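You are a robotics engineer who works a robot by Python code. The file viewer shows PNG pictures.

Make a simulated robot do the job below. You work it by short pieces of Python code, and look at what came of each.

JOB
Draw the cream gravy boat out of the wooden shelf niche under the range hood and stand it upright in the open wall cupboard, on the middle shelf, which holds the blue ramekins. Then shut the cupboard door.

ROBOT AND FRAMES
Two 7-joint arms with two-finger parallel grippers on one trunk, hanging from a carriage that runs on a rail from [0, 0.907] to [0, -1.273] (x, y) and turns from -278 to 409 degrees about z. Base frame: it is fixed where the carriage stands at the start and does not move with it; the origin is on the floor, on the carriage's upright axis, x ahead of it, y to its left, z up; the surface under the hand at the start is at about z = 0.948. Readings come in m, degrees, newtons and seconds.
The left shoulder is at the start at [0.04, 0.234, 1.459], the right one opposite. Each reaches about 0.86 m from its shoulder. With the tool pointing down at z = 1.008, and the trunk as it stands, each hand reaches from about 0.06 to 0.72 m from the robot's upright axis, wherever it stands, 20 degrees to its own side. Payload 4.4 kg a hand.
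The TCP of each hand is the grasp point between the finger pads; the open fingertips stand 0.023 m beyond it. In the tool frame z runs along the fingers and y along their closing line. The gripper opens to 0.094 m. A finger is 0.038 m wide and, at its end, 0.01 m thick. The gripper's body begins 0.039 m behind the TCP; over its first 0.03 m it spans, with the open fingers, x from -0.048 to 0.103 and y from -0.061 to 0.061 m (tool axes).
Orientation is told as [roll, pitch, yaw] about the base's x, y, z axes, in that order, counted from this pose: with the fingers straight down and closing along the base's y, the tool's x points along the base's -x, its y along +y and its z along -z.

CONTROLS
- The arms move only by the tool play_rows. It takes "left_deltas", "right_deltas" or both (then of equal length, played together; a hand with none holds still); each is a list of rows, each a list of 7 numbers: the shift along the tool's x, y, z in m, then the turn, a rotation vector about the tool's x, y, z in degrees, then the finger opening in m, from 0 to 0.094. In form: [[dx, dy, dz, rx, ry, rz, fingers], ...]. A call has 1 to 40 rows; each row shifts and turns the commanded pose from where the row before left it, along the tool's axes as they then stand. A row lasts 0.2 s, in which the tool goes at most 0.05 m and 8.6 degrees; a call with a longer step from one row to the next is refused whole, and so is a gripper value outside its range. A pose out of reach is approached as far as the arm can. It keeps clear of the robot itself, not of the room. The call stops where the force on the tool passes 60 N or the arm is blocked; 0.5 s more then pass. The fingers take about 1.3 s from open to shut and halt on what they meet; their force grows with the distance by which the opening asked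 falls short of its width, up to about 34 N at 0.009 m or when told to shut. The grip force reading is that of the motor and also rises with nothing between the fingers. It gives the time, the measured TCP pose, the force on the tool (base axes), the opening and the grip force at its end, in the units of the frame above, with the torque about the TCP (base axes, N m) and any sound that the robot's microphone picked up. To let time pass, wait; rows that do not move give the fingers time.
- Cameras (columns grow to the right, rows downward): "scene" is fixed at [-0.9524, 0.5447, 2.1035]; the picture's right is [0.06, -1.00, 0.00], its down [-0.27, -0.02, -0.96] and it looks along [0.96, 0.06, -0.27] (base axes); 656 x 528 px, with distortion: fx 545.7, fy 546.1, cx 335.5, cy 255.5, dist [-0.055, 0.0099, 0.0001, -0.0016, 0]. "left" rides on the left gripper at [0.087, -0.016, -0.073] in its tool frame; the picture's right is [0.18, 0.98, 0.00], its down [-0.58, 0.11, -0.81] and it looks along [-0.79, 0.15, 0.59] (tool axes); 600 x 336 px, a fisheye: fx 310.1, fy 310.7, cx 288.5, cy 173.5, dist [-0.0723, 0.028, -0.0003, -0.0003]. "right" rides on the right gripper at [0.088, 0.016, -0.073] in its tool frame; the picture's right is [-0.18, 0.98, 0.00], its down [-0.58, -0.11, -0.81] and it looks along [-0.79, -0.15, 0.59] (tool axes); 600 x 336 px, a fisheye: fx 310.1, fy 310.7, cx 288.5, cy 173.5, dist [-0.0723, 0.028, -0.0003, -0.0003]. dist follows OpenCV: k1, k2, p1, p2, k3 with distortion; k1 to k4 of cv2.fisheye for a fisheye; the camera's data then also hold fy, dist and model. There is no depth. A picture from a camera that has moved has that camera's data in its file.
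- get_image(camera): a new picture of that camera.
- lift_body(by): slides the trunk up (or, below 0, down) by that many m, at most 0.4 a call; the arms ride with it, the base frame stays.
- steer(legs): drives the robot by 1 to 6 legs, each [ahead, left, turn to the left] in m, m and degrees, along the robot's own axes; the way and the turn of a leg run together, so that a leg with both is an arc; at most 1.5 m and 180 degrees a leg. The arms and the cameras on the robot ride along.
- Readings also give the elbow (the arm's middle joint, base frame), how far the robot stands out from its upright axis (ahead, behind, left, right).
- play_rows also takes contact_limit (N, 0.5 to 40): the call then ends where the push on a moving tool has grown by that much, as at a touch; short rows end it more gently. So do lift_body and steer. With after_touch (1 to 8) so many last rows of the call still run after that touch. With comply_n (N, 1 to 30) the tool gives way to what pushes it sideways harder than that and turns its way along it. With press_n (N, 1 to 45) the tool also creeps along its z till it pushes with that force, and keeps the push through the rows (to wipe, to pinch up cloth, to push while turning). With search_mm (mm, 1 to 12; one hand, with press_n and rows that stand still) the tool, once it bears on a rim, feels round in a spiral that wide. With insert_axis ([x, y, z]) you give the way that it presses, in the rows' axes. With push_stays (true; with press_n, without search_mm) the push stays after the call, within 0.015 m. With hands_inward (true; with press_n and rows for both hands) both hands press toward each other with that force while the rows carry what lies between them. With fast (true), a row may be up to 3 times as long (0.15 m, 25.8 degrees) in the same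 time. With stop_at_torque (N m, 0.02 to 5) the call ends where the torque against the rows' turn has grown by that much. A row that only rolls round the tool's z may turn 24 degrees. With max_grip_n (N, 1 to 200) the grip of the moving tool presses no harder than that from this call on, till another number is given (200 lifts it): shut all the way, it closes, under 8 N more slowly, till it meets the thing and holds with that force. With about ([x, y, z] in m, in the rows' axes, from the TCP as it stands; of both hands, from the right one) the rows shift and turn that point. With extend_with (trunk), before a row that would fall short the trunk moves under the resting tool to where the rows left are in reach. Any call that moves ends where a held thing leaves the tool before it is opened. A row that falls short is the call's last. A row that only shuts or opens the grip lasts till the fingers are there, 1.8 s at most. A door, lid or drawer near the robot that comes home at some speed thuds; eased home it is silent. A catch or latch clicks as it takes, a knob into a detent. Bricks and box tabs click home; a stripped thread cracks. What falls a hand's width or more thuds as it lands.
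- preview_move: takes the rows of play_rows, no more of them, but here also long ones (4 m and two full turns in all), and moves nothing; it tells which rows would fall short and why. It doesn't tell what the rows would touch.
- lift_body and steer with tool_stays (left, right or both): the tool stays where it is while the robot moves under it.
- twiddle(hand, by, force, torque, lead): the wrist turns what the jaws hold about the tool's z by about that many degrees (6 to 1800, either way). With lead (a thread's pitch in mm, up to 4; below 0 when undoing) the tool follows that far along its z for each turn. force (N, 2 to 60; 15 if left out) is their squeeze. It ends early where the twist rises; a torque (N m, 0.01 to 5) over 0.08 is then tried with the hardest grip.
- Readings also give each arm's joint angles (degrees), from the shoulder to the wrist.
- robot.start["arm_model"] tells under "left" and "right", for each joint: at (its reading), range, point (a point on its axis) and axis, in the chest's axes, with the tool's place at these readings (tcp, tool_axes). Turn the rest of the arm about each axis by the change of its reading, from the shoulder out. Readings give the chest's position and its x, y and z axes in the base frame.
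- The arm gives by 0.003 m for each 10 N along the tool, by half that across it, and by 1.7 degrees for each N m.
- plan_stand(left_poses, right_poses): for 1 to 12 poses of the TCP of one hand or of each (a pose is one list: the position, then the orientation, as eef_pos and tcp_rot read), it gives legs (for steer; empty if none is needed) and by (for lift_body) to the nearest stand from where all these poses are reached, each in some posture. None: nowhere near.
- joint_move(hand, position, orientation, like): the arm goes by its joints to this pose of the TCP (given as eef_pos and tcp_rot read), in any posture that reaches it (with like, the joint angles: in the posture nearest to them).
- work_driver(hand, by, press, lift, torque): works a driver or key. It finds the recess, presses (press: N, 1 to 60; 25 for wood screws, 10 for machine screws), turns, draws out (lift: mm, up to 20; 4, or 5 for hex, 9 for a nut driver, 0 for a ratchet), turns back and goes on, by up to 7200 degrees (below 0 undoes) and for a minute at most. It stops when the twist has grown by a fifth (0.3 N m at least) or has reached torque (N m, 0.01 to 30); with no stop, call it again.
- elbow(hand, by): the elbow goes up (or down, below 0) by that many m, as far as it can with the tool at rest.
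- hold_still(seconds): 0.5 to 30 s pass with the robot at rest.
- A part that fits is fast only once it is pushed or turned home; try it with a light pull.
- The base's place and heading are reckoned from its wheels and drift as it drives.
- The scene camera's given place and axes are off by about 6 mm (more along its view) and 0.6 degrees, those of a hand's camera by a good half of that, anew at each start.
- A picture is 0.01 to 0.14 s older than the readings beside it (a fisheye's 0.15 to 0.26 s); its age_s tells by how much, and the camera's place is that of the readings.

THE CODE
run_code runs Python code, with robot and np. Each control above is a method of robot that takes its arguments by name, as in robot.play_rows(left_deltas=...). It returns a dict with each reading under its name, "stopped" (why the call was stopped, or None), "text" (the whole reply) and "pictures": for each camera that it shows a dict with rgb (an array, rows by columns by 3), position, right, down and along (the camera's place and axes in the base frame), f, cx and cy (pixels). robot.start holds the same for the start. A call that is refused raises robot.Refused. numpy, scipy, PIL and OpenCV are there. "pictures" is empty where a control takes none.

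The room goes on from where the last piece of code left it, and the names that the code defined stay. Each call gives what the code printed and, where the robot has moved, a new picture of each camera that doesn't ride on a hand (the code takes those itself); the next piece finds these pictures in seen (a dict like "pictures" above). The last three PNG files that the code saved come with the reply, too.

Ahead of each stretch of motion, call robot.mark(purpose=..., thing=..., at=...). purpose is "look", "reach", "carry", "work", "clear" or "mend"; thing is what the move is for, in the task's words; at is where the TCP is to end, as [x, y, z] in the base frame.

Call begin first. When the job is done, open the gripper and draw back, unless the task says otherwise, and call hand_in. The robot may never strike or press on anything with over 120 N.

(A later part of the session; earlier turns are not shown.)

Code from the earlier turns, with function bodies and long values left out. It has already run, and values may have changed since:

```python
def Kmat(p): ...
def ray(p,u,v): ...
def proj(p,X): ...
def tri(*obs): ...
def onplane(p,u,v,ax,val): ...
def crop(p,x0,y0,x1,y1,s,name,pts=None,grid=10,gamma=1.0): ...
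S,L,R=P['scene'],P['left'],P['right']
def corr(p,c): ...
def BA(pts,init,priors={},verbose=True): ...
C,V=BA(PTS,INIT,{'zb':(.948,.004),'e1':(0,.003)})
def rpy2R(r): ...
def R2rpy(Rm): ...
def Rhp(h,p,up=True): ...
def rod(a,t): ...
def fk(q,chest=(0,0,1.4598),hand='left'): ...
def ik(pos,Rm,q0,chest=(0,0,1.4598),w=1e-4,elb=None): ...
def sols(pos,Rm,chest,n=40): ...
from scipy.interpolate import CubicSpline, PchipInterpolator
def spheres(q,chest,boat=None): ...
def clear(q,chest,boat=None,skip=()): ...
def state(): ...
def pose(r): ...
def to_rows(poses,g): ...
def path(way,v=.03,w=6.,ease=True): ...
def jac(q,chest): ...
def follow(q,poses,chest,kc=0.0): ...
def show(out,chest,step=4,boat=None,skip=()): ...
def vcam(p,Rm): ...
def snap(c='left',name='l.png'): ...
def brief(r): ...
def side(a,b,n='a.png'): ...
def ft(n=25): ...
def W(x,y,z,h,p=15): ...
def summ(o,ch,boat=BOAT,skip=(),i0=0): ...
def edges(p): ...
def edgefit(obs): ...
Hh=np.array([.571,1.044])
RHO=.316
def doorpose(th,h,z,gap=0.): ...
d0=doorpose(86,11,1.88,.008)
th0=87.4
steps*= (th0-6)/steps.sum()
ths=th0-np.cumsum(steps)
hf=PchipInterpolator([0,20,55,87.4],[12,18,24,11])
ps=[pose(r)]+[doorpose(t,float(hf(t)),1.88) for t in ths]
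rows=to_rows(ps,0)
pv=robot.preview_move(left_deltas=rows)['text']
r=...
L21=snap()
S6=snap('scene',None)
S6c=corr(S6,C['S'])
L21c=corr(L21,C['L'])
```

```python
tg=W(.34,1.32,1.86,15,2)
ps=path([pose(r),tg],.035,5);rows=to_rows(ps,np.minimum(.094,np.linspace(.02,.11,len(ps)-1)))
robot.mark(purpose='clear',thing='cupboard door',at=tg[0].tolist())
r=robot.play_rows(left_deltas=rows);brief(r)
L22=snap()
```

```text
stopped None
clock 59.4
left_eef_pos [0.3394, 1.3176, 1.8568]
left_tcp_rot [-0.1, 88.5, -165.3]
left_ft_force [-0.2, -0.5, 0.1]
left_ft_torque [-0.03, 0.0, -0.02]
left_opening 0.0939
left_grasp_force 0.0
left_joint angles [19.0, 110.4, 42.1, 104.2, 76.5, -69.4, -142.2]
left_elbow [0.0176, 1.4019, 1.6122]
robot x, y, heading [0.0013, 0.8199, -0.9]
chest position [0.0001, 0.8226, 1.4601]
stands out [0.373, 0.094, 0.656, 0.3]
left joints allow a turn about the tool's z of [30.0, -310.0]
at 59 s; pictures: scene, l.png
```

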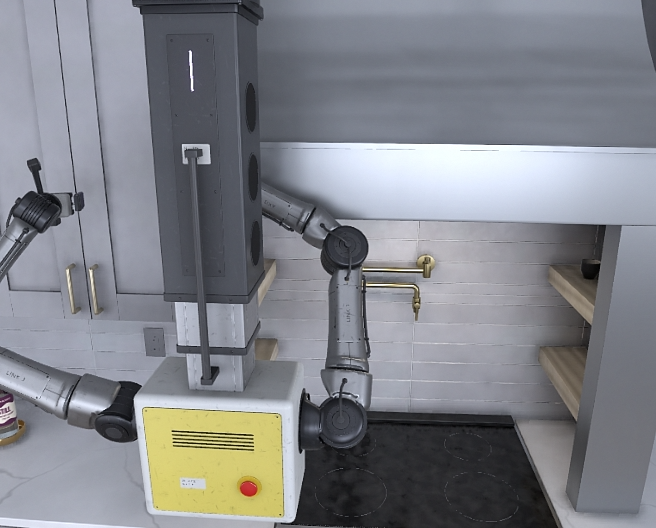

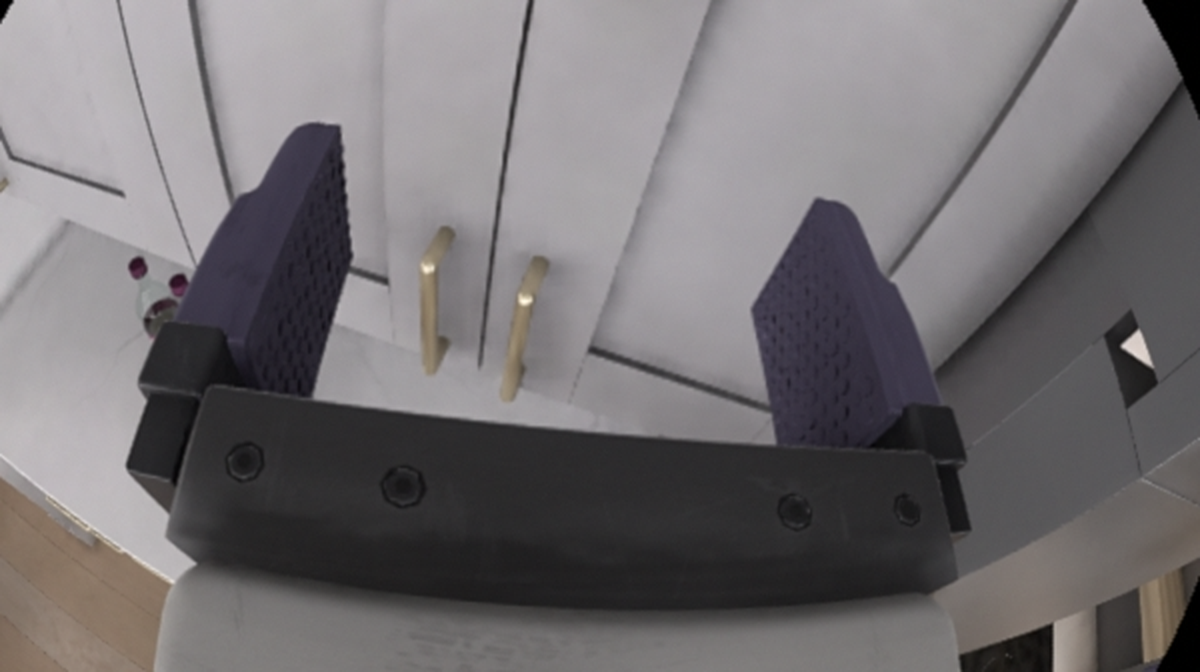

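Request:
hand_in()

```text
Handed in.
```

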